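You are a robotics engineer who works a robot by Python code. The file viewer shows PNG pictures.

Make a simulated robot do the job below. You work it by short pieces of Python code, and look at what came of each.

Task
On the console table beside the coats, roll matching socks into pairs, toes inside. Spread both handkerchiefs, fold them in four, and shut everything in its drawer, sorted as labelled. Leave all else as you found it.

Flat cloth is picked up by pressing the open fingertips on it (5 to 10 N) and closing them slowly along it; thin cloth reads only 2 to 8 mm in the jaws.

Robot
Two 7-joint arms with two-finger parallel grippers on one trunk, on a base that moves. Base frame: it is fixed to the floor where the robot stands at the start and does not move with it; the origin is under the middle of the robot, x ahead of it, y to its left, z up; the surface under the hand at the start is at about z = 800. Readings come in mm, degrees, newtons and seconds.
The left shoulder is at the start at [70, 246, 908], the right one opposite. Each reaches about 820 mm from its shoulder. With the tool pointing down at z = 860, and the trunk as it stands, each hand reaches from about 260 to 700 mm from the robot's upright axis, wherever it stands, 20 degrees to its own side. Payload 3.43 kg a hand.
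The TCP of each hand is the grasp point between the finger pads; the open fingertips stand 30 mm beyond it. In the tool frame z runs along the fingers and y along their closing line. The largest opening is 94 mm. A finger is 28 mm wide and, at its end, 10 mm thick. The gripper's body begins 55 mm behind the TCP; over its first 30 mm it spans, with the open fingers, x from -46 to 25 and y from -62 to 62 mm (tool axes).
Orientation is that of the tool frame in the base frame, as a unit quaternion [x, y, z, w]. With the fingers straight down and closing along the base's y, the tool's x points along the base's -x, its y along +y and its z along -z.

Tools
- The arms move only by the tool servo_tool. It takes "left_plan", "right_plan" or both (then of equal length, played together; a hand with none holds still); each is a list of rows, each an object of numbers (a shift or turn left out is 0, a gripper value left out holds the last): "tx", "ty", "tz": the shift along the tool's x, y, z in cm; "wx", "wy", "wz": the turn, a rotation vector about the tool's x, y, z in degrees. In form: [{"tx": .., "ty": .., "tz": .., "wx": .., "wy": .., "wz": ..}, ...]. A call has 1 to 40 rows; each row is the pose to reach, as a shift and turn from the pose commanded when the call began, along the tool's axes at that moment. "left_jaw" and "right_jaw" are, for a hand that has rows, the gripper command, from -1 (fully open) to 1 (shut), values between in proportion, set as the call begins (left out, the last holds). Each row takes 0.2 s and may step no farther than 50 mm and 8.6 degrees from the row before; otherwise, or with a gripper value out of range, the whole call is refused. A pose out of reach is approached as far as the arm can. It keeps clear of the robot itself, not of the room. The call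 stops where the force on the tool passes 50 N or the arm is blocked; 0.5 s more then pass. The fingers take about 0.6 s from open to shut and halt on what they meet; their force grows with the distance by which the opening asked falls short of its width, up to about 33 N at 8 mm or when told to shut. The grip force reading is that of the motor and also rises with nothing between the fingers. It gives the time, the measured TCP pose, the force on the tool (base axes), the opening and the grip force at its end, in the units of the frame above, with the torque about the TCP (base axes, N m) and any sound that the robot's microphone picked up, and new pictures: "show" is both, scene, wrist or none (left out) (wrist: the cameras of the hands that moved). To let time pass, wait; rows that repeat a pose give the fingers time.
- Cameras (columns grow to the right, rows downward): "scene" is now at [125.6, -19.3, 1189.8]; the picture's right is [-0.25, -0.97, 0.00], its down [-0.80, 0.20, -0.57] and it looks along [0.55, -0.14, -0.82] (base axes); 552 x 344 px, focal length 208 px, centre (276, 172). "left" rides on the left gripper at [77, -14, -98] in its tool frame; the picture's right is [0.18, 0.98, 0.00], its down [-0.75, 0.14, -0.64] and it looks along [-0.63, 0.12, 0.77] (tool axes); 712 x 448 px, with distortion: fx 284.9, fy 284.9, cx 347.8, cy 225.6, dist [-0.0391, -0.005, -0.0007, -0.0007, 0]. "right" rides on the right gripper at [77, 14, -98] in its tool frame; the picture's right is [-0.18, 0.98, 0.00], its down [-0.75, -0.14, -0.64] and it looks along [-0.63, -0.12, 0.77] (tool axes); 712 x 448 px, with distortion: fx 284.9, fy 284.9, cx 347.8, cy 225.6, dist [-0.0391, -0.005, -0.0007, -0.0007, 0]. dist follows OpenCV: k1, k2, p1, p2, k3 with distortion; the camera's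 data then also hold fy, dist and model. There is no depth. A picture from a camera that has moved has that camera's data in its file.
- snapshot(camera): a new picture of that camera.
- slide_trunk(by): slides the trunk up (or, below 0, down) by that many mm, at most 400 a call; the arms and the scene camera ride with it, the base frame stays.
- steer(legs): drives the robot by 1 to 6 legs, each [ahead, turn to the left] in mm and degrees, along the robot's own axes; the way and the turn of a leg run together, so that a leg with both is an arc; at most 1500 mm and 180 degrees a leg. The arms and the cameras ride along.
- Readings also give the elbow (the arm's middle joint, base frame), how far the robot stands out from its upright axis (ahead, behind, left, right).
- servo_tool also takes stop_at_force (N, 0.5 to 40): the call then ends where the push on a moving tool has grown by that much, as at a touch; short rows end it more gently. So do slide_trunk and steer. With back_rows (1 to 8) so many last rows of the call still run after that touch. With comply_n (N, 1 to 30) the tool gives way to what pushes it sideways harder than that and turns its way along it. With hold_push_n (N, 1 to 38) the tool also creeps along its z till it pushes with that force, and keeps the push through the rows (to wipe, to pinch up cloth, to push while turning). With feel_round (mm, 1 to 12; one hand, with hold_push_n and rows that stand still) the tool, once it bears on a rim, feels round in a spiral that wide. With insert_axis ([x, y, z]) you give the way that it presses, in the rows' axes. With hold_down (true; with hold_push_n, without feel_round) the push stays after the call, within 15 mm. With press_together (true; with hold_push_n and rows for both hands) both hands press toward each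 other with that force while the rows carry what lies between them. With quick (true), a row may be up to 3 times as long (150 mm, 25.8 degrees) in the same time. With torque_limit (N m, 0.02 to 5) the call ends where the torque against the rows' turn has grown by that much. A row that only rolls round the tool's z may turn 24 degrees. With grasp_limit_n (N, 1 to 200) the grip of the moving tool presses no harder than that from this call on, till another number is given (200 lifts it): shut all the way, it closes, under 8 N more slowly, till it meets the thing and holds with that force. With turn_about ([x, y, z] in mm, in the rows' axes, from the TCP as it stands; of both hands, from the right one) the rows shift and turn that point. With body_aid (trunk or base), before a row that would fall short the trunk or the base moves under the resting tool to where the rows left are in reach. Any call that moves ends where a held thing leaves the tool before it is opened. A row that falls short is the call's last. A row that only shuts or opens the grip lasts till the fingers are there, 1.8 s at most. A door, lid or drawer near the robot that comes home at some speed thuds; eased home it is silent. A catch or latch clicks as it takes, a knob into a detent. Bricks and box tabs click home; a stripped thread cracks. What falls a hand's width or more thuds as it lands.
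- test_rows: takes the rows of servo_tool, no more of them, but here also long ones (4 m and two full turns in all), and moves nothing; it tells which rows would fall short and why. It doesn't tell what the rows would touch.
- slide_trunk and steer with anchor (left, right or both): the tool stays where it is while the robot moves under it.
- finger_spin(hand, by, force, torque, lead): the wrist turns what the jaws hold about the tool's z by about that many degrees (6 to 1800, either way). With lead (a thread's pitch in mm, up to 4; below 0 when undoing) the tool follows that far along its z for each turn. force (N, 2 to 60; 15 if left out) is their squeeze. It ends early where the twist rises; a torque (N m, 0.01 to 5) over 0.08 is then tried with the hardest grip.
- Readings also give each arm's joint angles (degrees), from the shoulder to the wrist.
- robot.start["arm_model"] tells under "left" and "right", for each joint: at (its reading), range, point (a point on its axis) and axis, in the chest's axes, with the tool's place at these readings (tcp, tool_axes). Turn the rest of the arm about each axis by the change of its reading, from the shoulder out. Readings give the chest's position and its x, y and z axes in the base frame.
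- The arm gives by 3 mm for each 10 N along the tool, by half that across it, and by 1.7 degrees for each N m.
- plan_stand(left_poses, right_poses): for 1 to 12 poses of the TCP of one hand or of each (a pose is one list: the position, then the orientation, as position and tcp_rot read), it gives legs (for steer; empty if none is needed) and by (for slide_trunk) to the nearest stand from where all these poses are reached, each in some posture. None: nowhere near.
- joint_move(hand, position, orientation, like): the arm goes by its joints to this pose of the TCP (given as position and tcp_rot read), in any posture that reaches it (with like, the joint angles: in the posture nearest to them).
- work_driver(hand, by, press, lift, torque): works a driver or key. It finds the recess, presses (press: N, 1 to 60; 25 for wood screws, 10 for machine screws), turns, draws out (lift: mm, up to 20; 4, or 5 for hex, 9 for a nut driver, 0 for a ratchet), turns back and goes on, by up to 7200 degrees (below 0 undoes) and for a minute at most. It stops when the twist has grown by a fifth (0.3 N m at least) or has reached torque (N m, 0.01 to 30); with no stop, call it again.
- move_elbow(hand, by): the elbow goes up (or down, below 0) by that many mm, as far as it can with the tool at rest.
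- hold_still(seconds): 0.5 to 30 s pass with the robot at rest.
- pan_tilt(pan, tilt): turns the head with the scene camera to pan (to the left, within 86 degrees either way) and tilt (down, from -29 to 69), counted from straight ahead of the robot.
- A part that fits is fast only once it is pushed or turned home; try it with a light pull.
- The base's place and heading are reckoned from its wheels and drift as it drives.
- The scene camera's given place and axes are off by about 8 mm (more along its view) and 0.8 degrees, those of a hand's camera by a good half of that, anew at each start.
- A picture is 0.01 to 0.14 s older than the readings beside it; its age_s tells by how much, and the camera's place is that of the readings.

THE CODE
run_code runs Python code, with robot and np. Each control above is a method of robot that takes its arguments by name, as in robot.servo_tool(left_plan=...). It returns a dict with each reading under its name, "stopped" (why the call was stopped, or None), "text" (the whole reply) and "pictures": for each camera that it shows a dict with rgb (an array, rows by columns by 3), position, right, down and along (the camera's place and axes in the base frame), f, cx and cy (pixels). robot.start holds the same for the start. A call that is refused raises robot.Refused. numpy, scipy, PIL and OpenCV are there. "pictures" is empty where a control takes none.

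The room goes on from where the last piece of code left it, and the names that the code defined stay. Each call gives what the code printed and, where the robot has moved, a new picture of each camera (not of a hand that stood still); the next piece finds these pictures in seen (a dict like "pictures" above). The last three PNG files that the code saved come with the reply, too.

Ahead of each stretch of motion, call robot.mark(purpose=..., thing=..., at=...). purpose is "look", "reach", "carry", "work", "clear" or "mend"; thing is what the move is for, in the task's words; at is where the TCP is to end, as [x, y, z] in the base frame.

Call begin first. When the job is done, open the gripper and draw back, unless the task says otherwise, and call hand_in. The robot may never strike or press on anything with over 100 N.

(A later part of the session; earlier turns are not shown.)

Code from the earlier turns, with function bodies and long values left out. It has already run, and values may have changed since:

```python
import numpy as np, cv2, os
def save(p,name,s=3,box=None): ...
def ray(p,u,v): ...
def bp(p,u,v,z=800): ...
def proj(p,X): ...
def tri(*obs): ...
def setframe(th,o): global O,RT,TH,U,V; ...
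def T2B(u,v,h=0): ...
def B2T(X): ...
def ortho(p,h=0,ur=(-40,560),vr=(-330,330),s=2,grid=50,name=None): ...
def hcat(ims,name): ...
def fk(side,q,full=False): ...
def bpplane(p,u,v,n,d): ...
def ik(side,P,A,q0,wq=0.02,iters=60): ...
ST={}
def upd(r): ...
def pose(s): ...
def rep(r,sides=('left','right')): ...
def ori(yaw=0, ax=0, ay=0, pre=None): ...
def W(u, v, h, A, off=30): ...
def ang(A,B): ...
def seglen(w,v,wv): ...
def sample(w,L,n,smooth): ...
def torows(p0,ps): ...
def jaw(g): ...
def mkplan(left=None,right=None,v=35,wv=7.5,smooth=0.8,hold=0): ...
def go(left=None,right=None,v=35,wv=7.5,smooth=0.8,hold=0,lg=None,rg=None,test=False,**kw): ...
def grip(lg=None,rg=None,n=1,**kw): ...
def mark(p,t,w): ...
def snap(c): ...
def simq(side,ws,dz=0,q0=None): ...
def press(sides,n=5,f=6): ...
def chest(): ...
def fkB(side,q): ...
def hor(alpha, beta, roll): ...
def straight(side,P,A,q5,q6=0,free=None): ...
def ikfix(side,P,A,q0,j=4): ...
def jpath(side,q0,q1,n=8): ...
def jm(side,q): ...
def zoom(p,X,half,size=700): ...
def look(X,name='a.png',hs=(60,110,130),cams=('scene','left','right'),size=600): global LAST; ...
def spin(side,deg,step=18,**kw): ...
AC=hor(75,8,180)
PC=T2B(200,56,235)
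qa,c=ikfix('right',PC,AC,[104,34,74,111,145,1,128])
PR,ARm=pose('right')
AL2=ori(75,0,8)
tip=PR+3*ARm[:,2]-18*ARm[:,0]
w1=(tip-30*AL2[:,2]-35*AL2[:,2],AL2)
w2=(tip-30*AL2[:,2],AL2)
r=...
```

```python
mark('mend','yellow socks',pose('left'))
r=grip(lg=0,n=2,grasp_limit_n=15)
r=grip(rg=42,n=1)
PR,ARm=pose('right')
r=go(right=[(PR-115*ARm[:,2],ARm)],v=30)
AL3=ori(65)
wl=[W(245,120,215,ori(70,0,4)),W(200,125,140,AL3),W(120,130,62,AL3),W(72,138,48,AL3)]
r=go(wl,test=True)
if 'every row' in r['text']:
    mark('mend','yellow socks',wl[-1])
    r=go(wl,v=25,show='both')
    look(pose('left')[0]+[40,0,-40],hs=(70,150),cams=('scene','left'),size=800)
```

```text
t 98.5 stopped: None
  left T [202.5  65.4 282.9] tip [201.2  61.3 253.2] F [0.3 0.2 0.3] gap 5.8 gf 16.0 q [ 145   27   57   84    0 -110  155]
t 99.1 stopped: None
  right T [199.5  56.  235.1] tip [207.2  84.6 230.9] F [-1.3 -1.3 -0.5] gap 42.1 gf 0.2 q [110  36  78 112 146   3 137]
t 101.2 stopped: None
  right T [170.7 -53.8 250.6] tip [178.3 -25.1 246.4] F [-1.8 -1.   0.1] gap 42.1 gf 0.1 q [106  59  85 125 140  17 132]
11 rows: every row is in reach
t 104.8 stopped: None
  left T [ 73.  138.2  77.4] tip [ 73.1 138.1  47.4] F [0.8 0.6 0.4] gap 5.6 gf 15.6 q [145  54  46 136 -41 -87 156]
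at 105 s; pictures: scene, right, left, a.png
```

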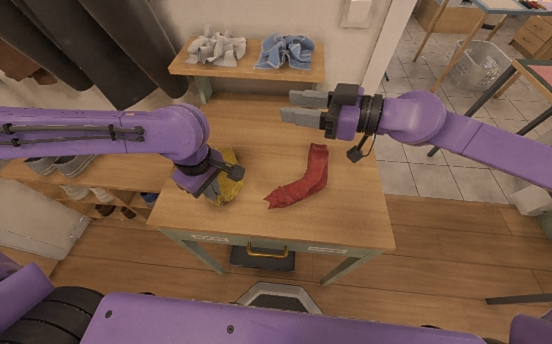

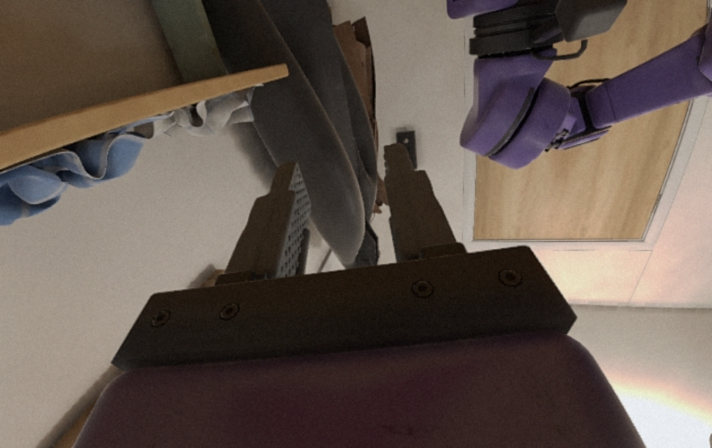

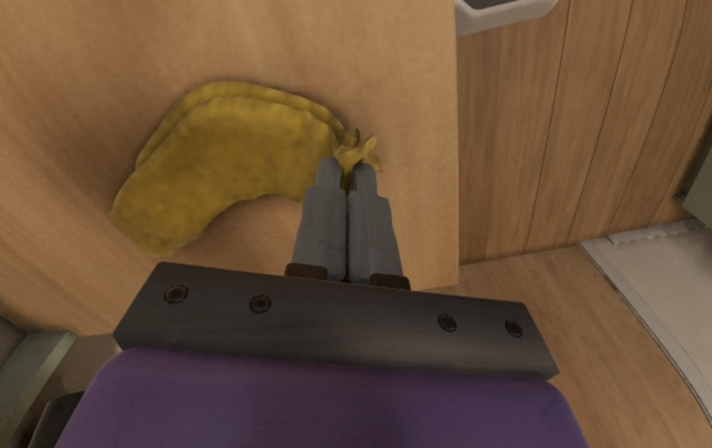

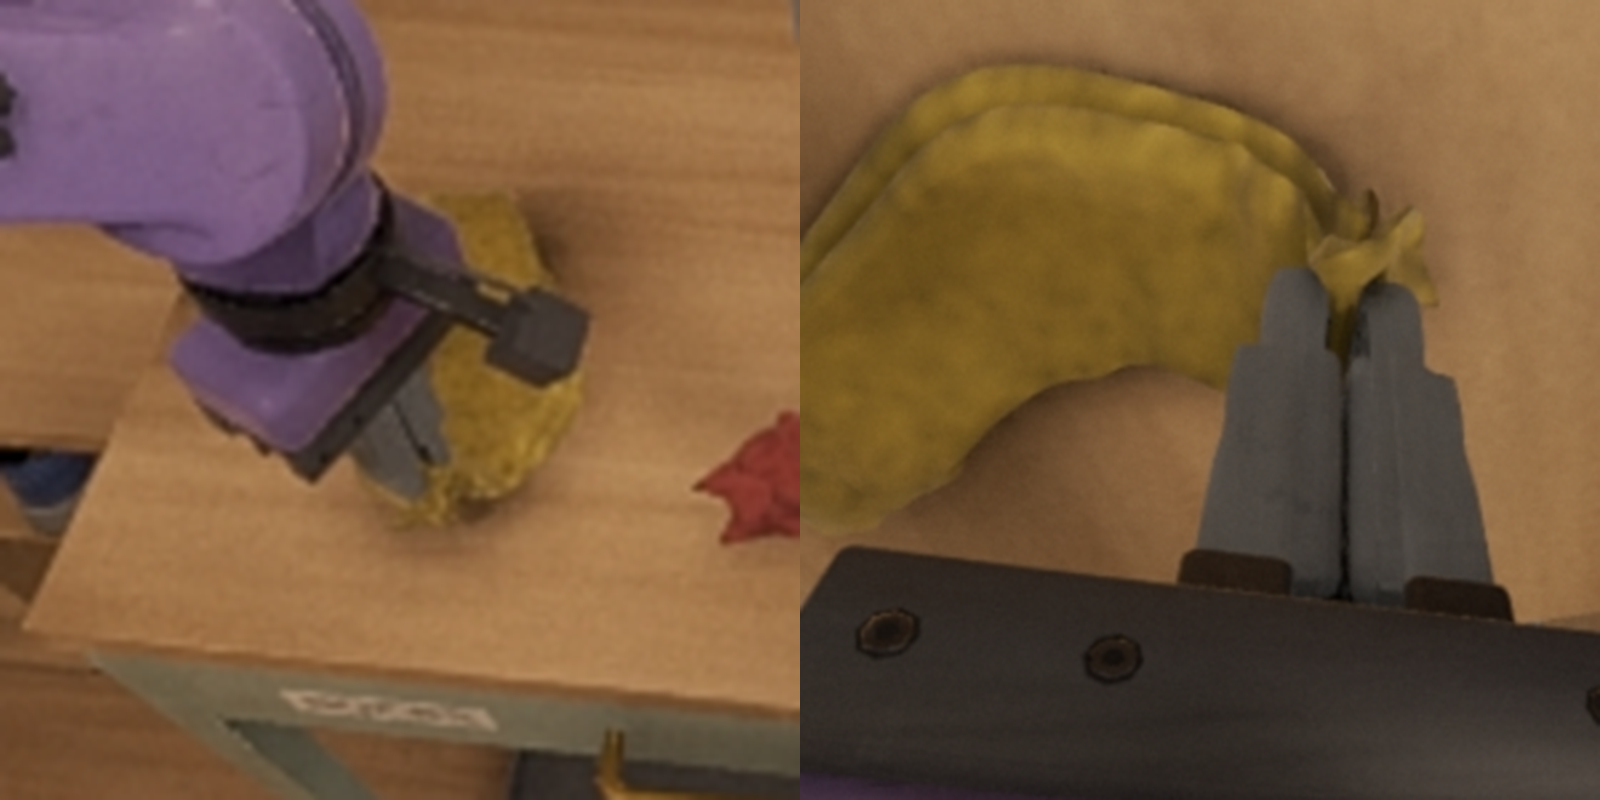

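```python
sv=np.array([np.sin(np.radians(65)),-np.cos(np.radians(65))]);c0=np.array([73,138.])
wl=[W(*(c0+2*sv),28,AL3),W(*(c0+20*sv),18,AL3),W(*(c0+30*sv),10,AL3)]
mark('mend','yellow socks',wl[-1])
r=go(wl,v=10)
r=press(('left',),3,3)
sh=[0.6,1.2,1.8,1.8]
r=rep(robot.servo_tool(left_plan=[{'ty':x} for x in sh],left_jaw=jaw(42),hold_push_n=3),('left',))
P,A=pose('left')
r=go([(P+[0,0,22]-RT@np.r_[12*sv,0],A)],v=15,lg=24,show='wrist')
Lp=r['pictures']['left'];hcat([zoom(Lp,P,120,800),ortho(Lp,h=9,ur=(20,220),vr=(40,240),s=4,grid=20)[0]],'a.png')
```

```text
t 106.6 stopped: None
  left T [ 99.8 125.1  42.2] tip [ 99.9 125.3  12.2] F [-1.6  1.   6.1] gap 5.6 gf 15.4 q [136  48  46 130 -48 -80 155]
t 107.4 stopped: None
  left T [ 99.7 125.1  42.6] tip [ 99.8 125.3  12.6] F [-0.9  0.8  4.4] gap 5.6 gf 14.7 q [136  48  46 130 -48 -80 155]
t 108.5 stopped: None
  left T [ 84.5 132.8  41. ] tip [ 84.7 133.   11. ] F [0.7 0.2 0.1] gap 41.6 gf 0.0 q [139  51  44 134 -49 -81 156]
t 110.2 stopped: None
  left T [ 73.1 138.5  62.4] tip [ 73.3 138.6  32.4] F [ 0.2  0.2 -0.3] gap 23.0 gf 0.1 q [144  53  44 136 -44 -84 156]
at 110 s; pictures: scene, left, a.png
```

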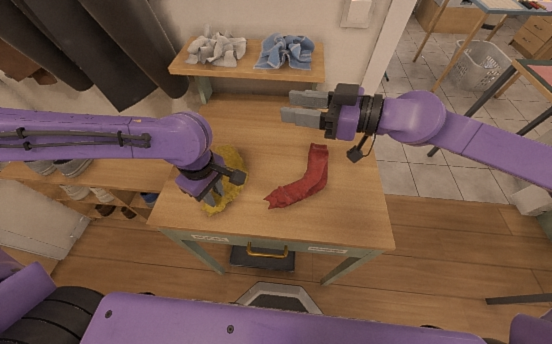

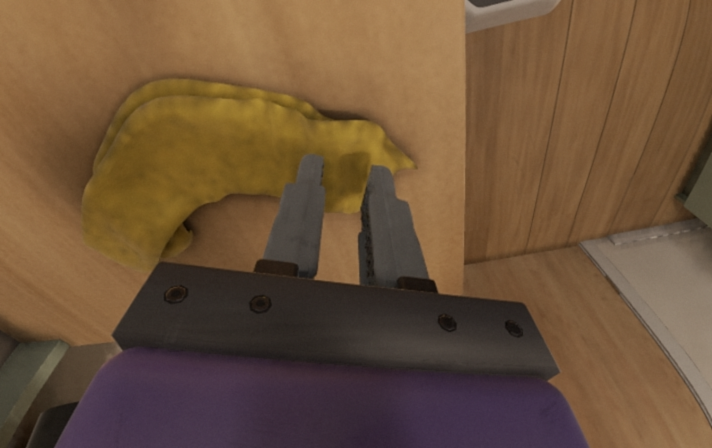

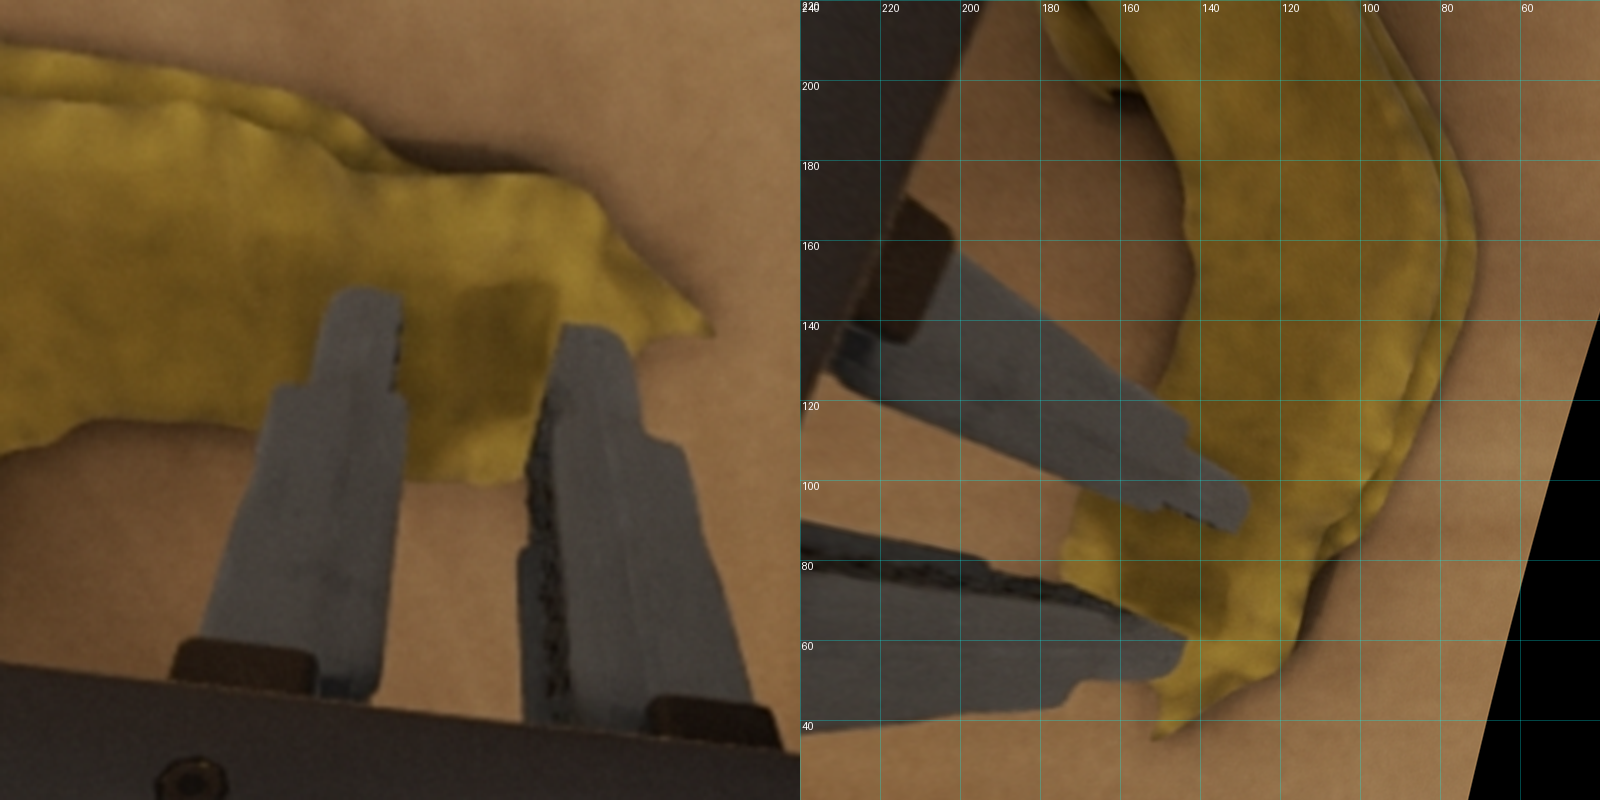

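```python
Sp=snap('scene');hcat([zoom(Sp,T2B(110,130,10),40,800),zoom(Lp,T2B(190,150,10),80,800)],'a.png')
```

```text
at 110 s; pictures: a.png
```

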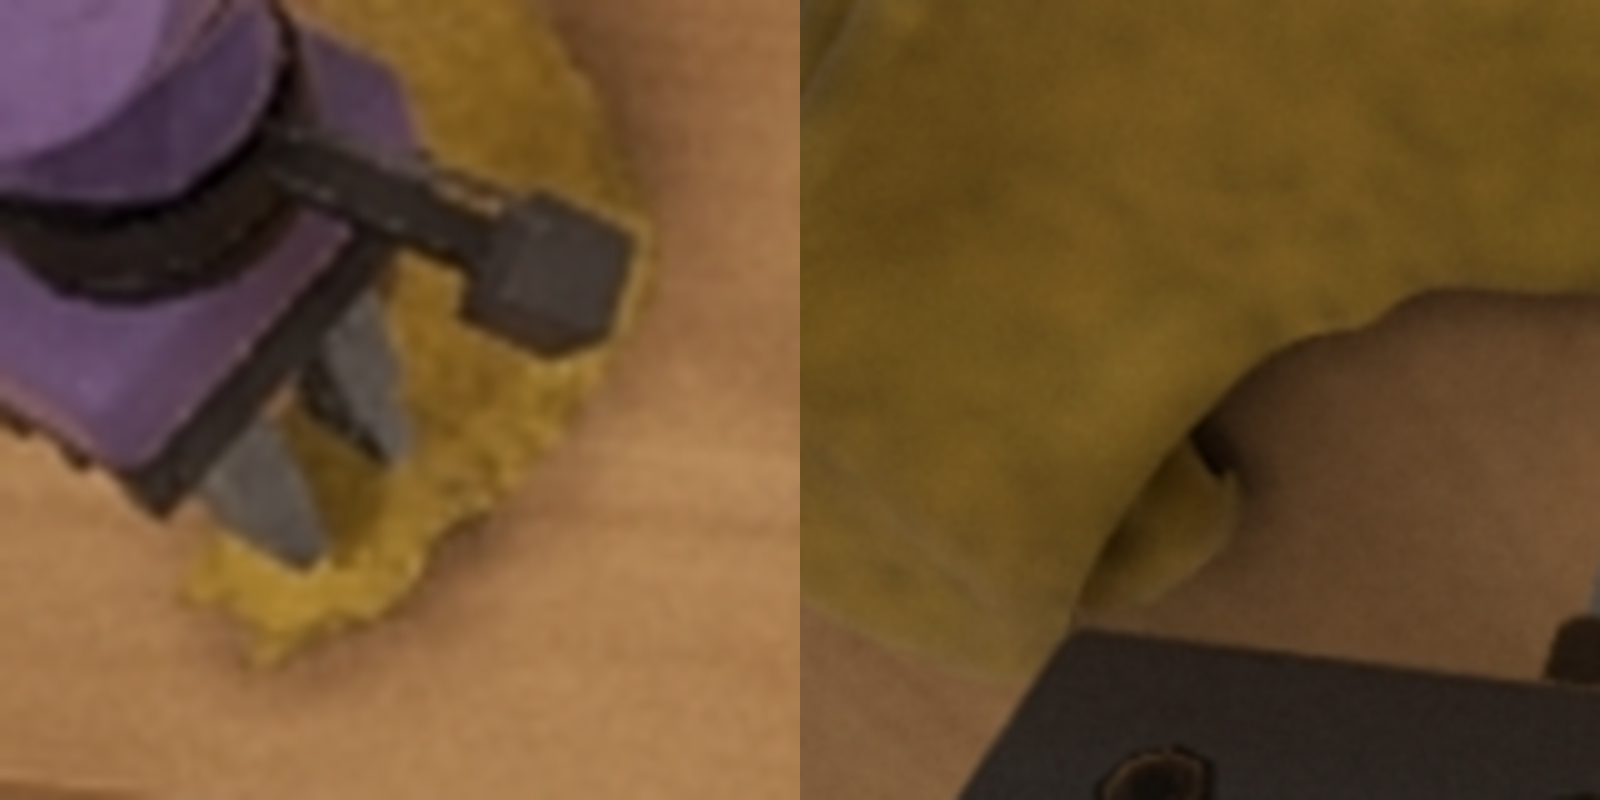

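```python
w=W(85,133,14,AL3);mark('mend','yellow socks',w)
r=go([w],v=15,lg=42)
r=press(('left',),4,7)
sh=[0.1,0.5,1.0,1.4,1.6,1.6]
r=rep(robot.servo_tool(left_plan=[{'ty':-x} for x in sh],left_jaw=1,hold_push_n=7,grasp_limit_n=8),('left',))
for ax in (40,-40):print(ax,RT.T@ori(65,ax)[:,2]*100)
AT=ori(65,-42)
if (RT.T@AT[:,2])[0]>0:AT=ori(65,42)
wl=[W(96,127,40,AL3),W(78,135,55,AT)]
r=go(wl,test=True)
if 'every row' in r['text']:
    r=go(wl,v=20,show='both')
    look(pose('left')[0]+[0,0,-30],hs=(45,120),cams=('scene','left'),size=800)
```

```text
t 111.2 stopped: None
  left T [ 84.9 132.9  44.5] tip [ 84.7 133.1  14.5] F [0.  0.5 0.7] gap 41.9 gf 0.0 q [139  51  45 134 -47 -81 156]
t 112.5 stopped: None
  left T [ 85.1 132.8  38.6] tip [ 84.9 132.9   8.6] F [-0.1  1.   4.5] gap 41.9 gf 0.0 q [138  50  44 134 -48 -80 156]
t 114.4 stopped: None
  left T [ 98.8 125.5  38.2] tip [ 98.8 125.7   8.2] F [-1.3  1.4  5.4] gap 16.9 gf 1.2 q [137  48  45 130 -48 -79 154]
40 [ 58.3 -27.2 -76.6]
-40 [-58.3  27.2 -76.6]
8 rows: every row is in reach
t 116.8 stopped: None
  left T [ 97.3 127.2  75. ] tip [ 79.  135.5  52.7] F [ 0.2  2.4 -0.7] gap 6.5 gf 17.1 q [ 133   20   38  102    7 -117  150]
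at 117 s; pictures: scene, left, a.png
```

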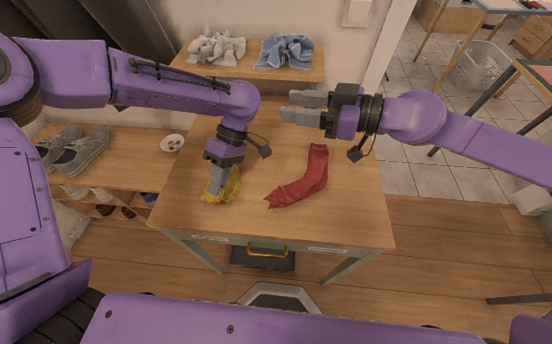

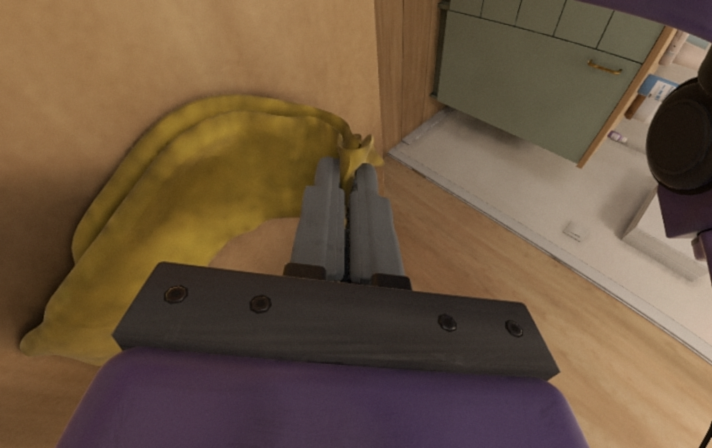

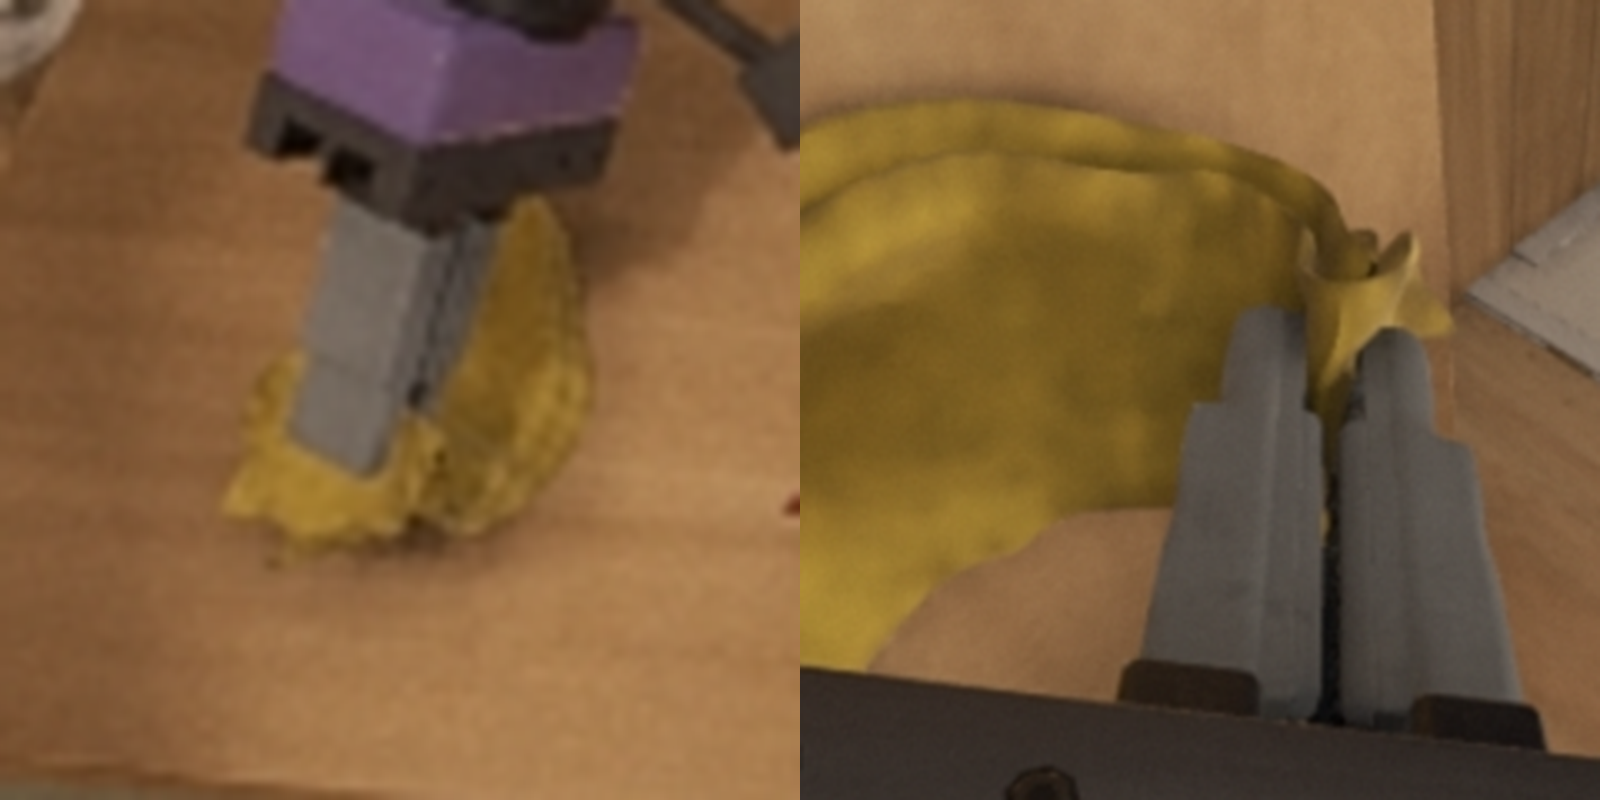

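```python
wl=[W(80,135,24,AT),W(88,131,15,ori(65,-25)),W(94,128,12,AL3)]
mark('mend','yellow socks',wl[-1])
r=go(wl,v=12)
r=press(('left',),3,4)
sh=[0.6,1.2,1.8,1.8]
r=rep(robot.servo_tool(left_plan=[{'ty':x} for x in sh],left_jaw=jaw(42),hold_push_n=4),('left',))
P,A=pose('left')
r=go([(P+[0,0,25]+RT@np.array([6,14,0]),A)],v=15,lg=24,show='wrist')
Lp=r['pictures']['left'];Sp=snap('scene');hcat([zoom(Sp,T2B(80,135,10),40,600),zoom(Lp,P,120,600),ortho(Lp,h=9,ur=(10,160),vr=(60,210),s=4,grid=20)[0]],'a.png')
```

```text
t 119.9 stopped: None
  left T [ 93.3 128.1  42.8] tip [ 93.4 127.9  12.8] F [-0.5  0.7  3. ] gap 6.5 gf 17.1 q [143  46  40 132 -46 -75 151]
t 121.1 stopped: None
  left T [ 93.3 127.9  42.8] tip [ 93.4 127.8  12.8] F [-0.5  1.9  4.6] gap 6.5 gf 17.3 q [143  46  40 132 -46 -75 151]
t 122.2 stopped: None
  left T [ 77.4 135.9  41.3] tip [ 77.4 135.7  11.3] F [ 0.5 -0.1  0. ] gap 42.5 gf 0.0 q [145  48  38 136 -47 -75 152]
t 123.7 stopped: None
  left T [ 83.  149.7  66.1] tip [ 83.  149.6  36.1] F [ 0.3 -0.1 -0.1] gap 24.5 gf 0.1 q [150  51  37 134 -42 -80 149]
at 124 s; pictures: scene, left, a.png
```

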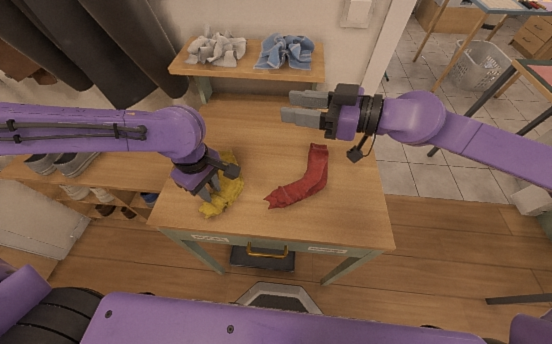

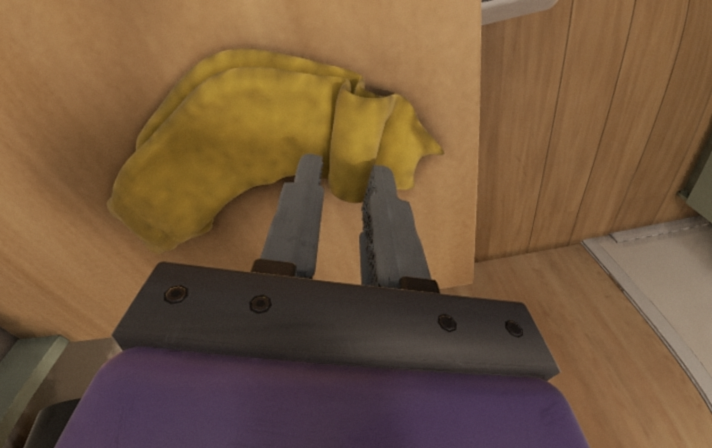

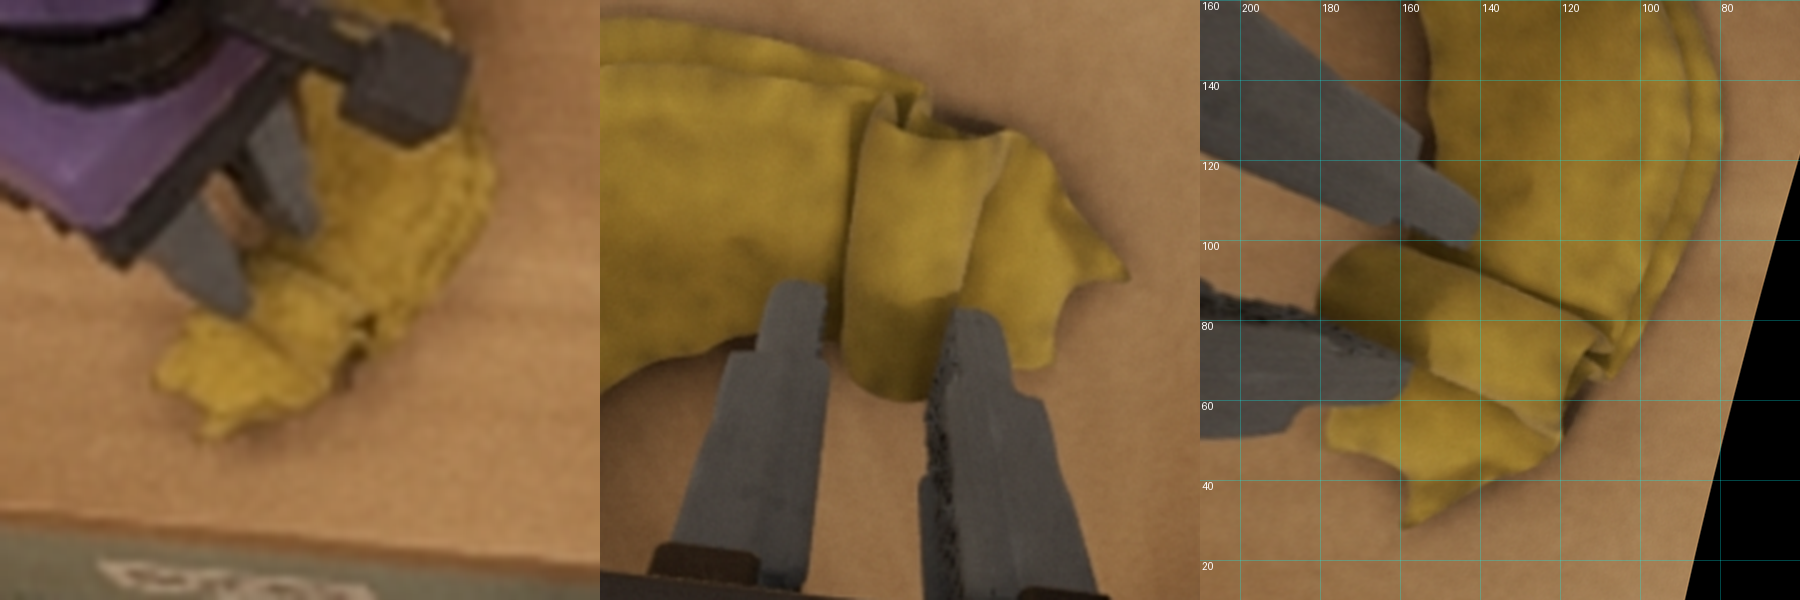

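```python
AL4=ori(60);w=W(63.5,164,14,AL4);mark('reach','yellow socks',w)
r=go([w],v=15,lg=28)
r=press(('left',),6,8)
sh=[0.1,0.4,0.7,1.0,1.0,1.0]
mark('work','yellow socks',w)
r=rep(robot.servo_tool(left_plan=[{'ty':-x} for x in sh],left_jaw=1,hold_push_n=8,grasp_limit_n=15,show='wrist'),('left',))
look(pose('left')[0]+[0,0,-30],hs=(45,120),cams=('scene','left'),size=800)
```

```text
t 125.1 stopped: None
  left T [ 64.3 163.4  44. ] tip [ 64.3 163.4  14. ] F [0.5 0.4 0.1] gap 28.4 gf 0.0 q [150  56  34 139 -48 -80 147]
t 126.4 stopped: None
  left T [ 63.9 163.5  37.2] tip [ 63.9 163.6   7.2] F [0.3 1.2 8.4] gap 28.4 gf 0.0 q [149  56  33 139 -50 -79 147]
t 128.1 stopped: None
  left T [ 72.  158.6  37.2] tip [ 72.1 158.6   7.2] F [-1.5  1.2  8.7] gap 5.6 gf 29.4 q [148  54  34 137 -49 -78 146]
at 128 s; pictures: scene, left, a.png
```

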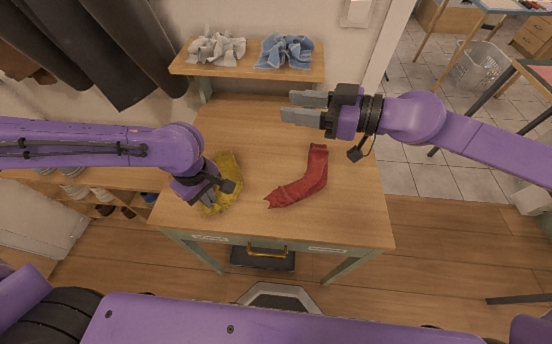

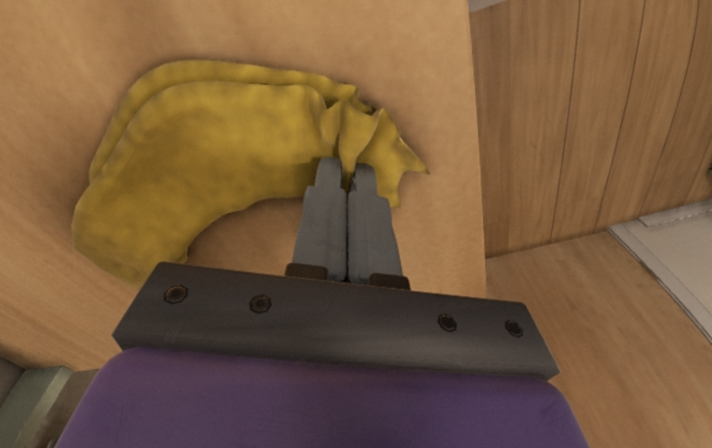

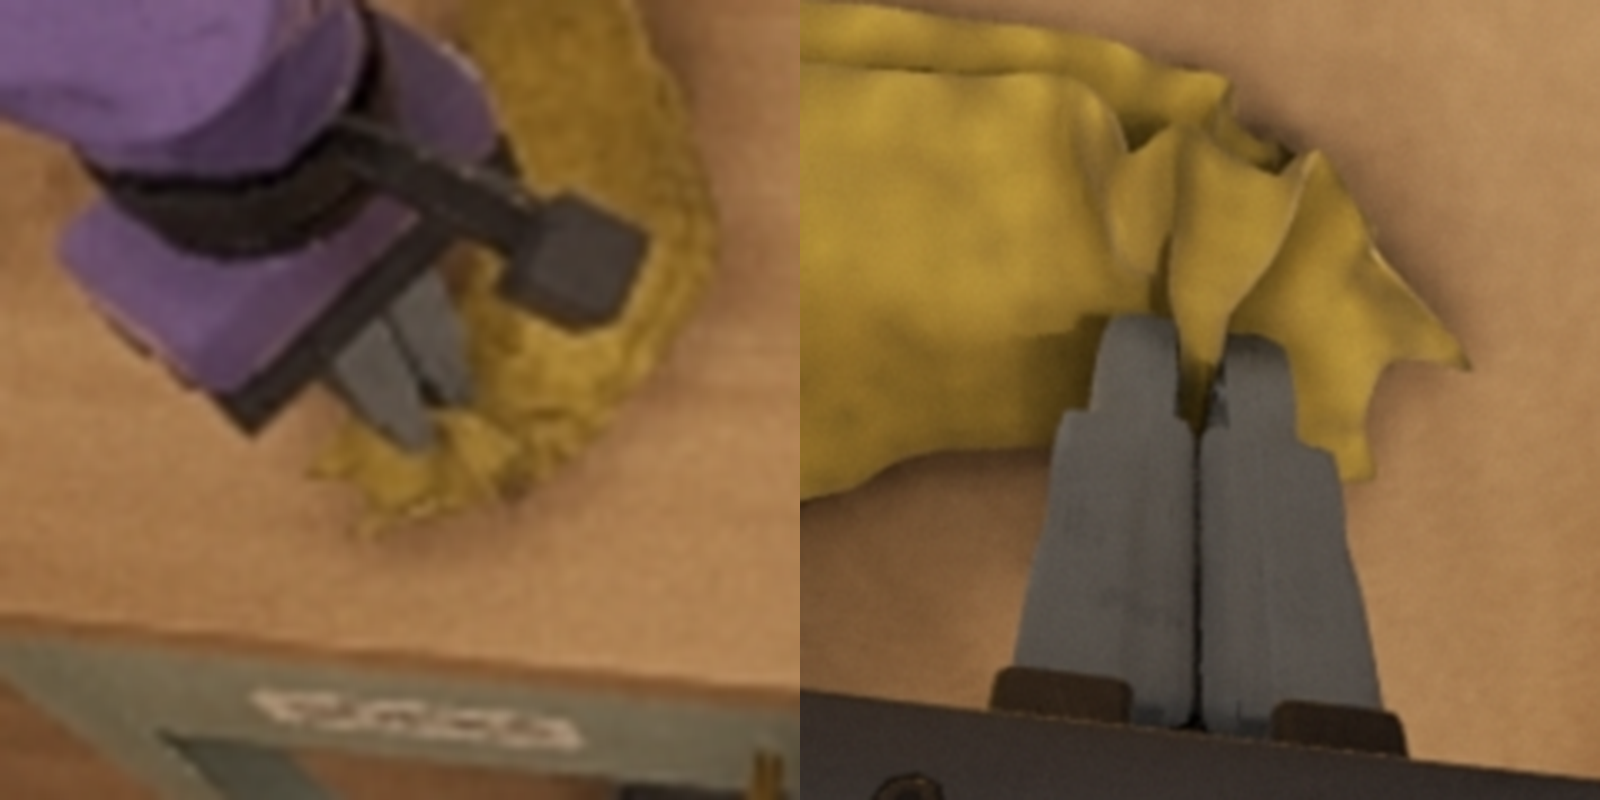

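```python
AL2=ori(75,0,8)
wl=[W(85,150,70,AL4),W(150,115,170,ori(68,0,4)),W(203,85,240,AL2)]
mark('carry','yellow socks',wl[-1])
r=go(wl,v=25,hold=2)
look(pose('left')[0]+[0,0,-60],hs=(55,110,110))
```

```text
t 131.4 stopped: None
  left T [204.8  89.  266.6] tip [203.6  85.  236.9] F [ 0.1  0.1 -0.4] gap 5.9 gf 16.4 q [ 150   27   48   87    1 -105  148]
    left off by 3.2 mm 0.3 deg
at 133 s; pictures: scene, left, a.png
```

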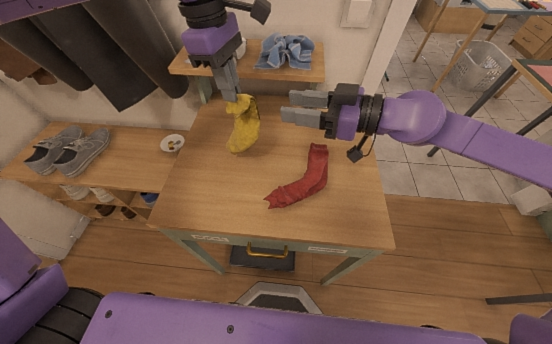

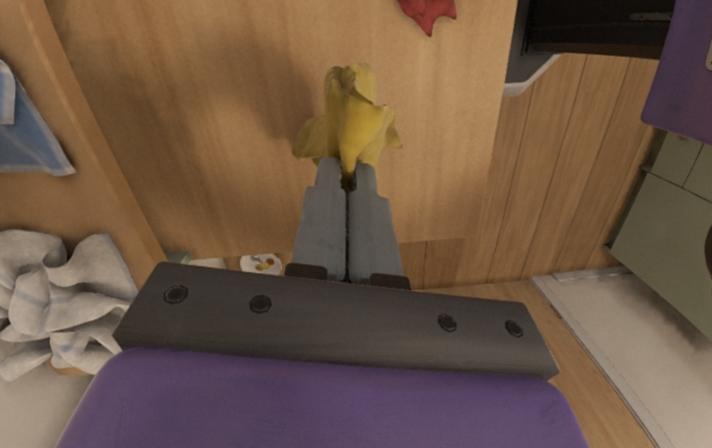

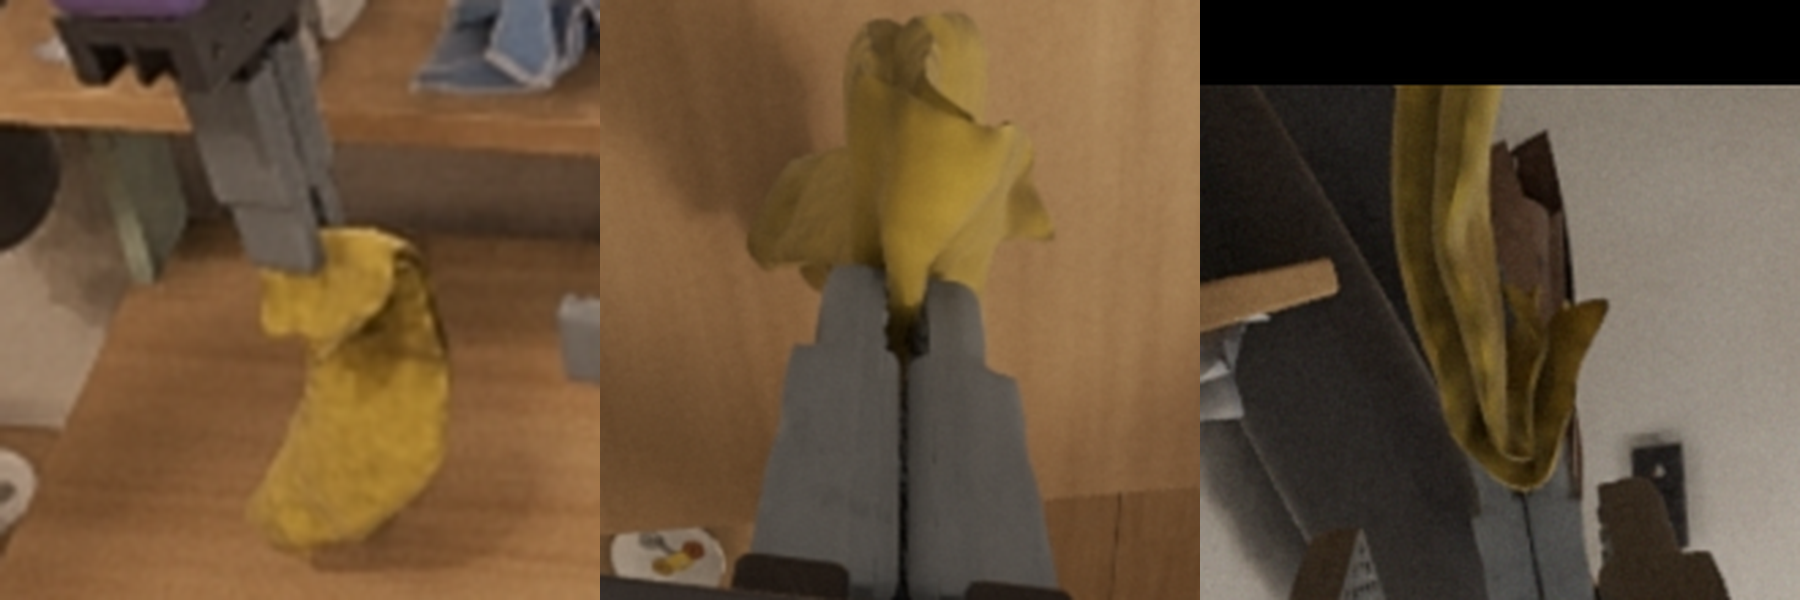

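```python
PL,ALm=pose('left');tipL=PL+30*ALm[:,2]
save(LAST['right'],'a.png',3,(200,0,500,260))
im=zoom(LAST['scene'],tipL-[0,0,90],40,960);im.save('b.png')
# fold's sole-side end from the right and left cameras
def unz(p,X,half,size,x,y):
    c=proj(p,X)[0];return (int(c[0]-half)+x*2*half/size,int(c[1]-half)+y*2*half/size)
Xc=PL+[0,0,-60]
a=unz(LAST['right'],Xc,110,600,325,487);b=unz(LAST['left'],Xc,110,600,340,100);c=unz(LAST['scene'],Xc,55,600,405,245)
X,e=tri((LAST['right'],*a),(LAST['left'],*b));print('fold end in left tool, from tip',ALm.T@(X-tipL),e)
a=unz(LAST['right'],Xc,110,600,407,300);b=unz(LAST['left'],Xc,110,600,452,237)
X,e=tri((LAST['right'],*a),(LAST['left'],*b));print('spike',ALm.T@(X-tipL),e)
```

```text
fold end in left tool, from tip [44.8 -2.1 -5.7] [1.655117077432175, 1.6551170774322197]
spike [12.9 28.7 28.7] [0.08420569015571838, 0.08420569015580169]
at 133 s; pictures: a.png, b.png
```

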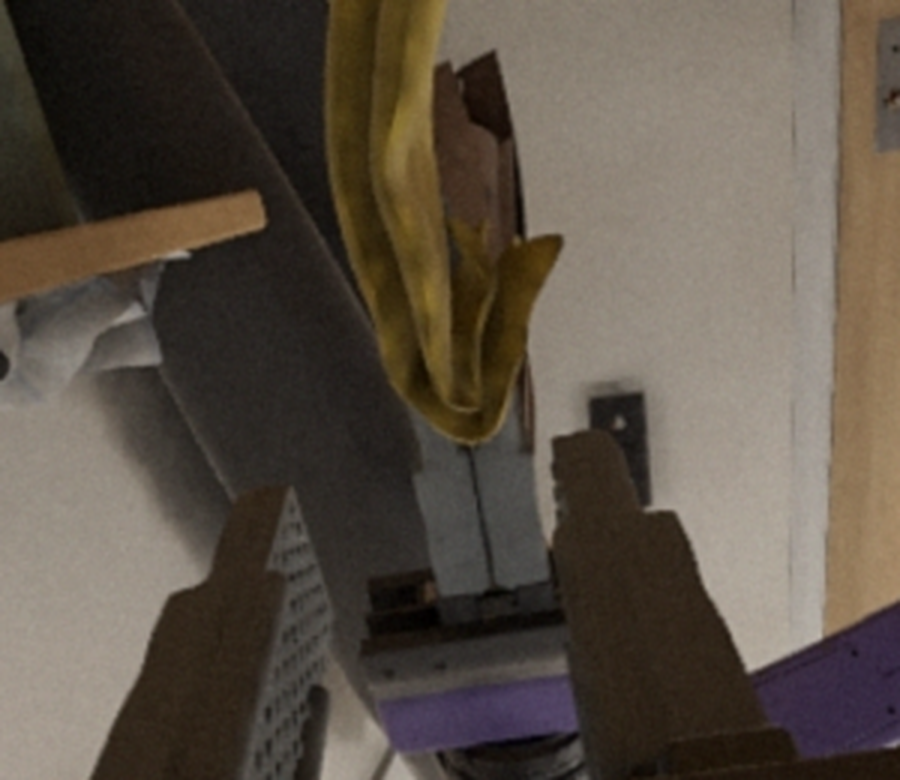

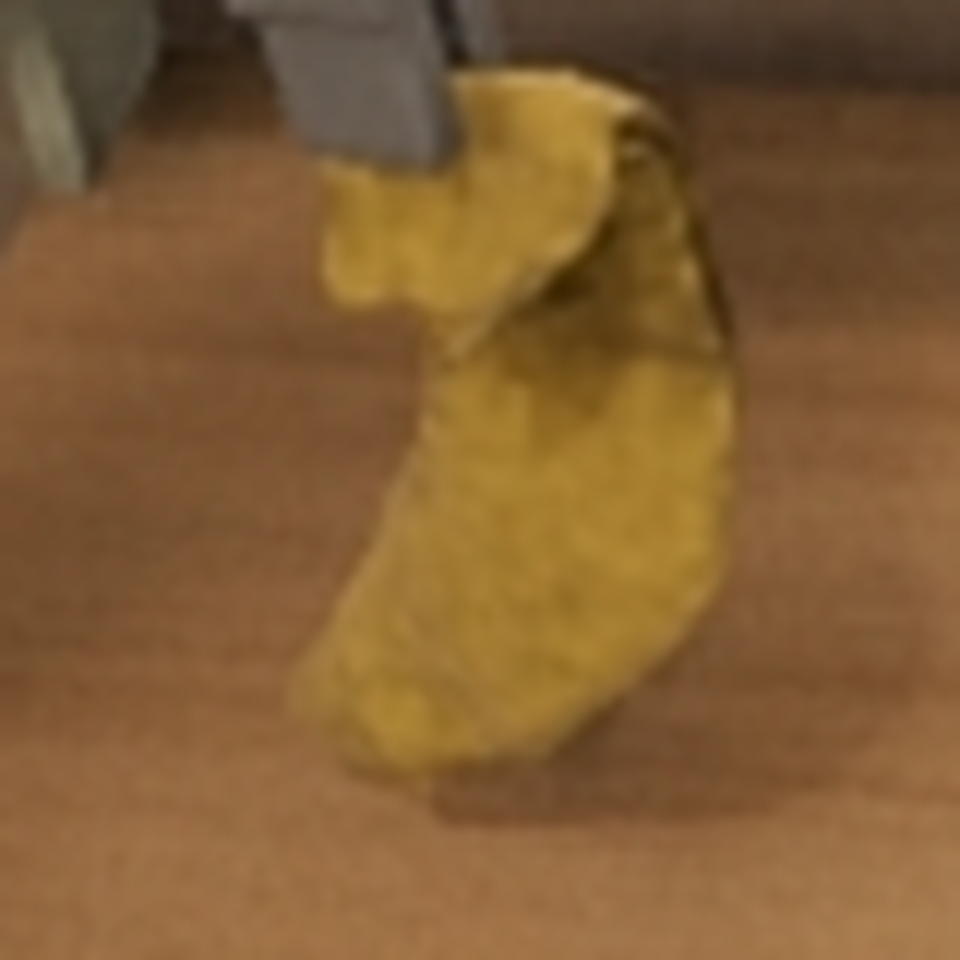

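```python
AC=hor(75,-6,180)
tipR=tipL+ALm@np.array([17,0,1.5]);PC=tipR-30*AC[:,2]
ws=[(PC-45*AC[:,2],AC),(PC,AC)]
simq('right',ws)
r=go(right=ws,test=True)
if 'every row' in r['text']:
    mark('reach','yellow socks',PC)
    r=go(right=ws,v=16,rg=64,stop_at_force=None) if False else go(right=ws,v=16,rg=64)
    look(tipL,hs=(45,110,130))
```

```text
right [ 76  49 105 122 144   5 118] err 0 0 elbow [  -4.5 -490.3  165.9] wrist [ 131.  -186.1  210.2]
right [ 81  40  99 116 145   0 120] err 0 0 elbow [  26.2 -456.   180.8] wrist [ 142.6 -142.8  214.8]
5 rows: every row is in reach
t 135.3 stopped: None
  right T [191.4  39.3 235.2] tip [199.2  68.1 238.5] F [-2.  -0.7 -1.1] gap 64.3 gf 0.0 q [ 81  40 100 116 144   0 121]
at 135 s; pictures: scene, right, a.png
```

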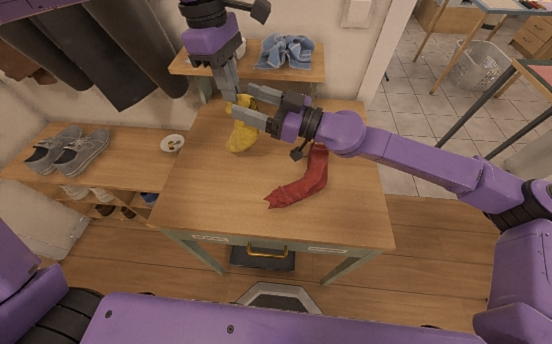

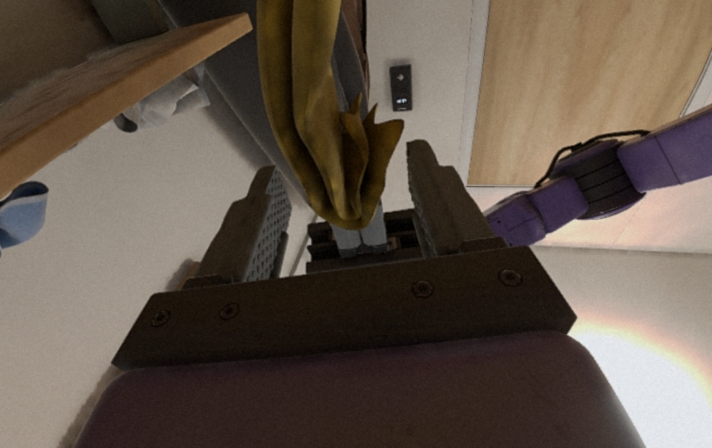

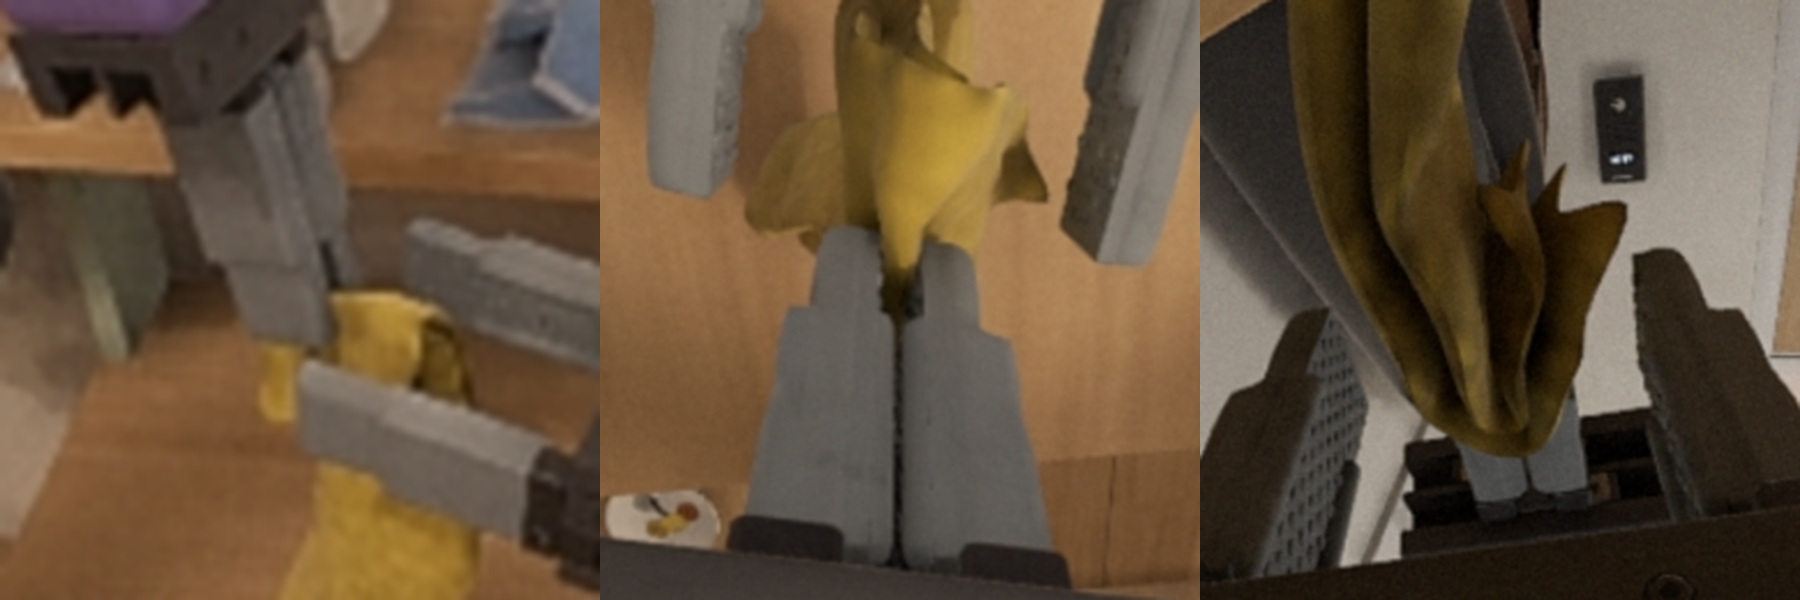

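```python
mark('work','yellow socks',pose('right'))
r=grip(rg=0,n=2,grasp_limit_n=16)
PL,ALm=pose('left')
wl=[(PL-22*ALm[:,2]-8*ALm[:,0],ALm),W(205,235,215,ori(70,0,45))]
mark('clear','yellow socks',wl[-1])
r=grip(lg=24,n=1)
r=go(wl,v=30)
look(pose('right')[0]+[0,0,-30],hs=(55,110,130))
```

```text
t 138.0 stopped: None
  right T [191.4  39.5 234.8] tip [199.2  68.3 238. ] F [-2.3 -3.2 -1.1] gap 7.2 gf 23.9 q [ 81  40 100 116 145   0 121]
t 139.1 stopped: None
  left T [205.3  88.  266.3] tip [204.1  84.1 236.6] F [ 0.1  0.1 -0.6] gap 23.9 gf 0.0 q [ 150   27   48   87    1 -105  148]
t 141.6 stopped: None
  left T [211.6 255.5 236. ] tip [204.5 235.5 214.8] F [ 0.6 -1.1  0.3] gap 23.9 gf 0.1 q [ 139   56   45   78   21 -121  129]
at 144 s; pictures: scene, right, left, a.png
```

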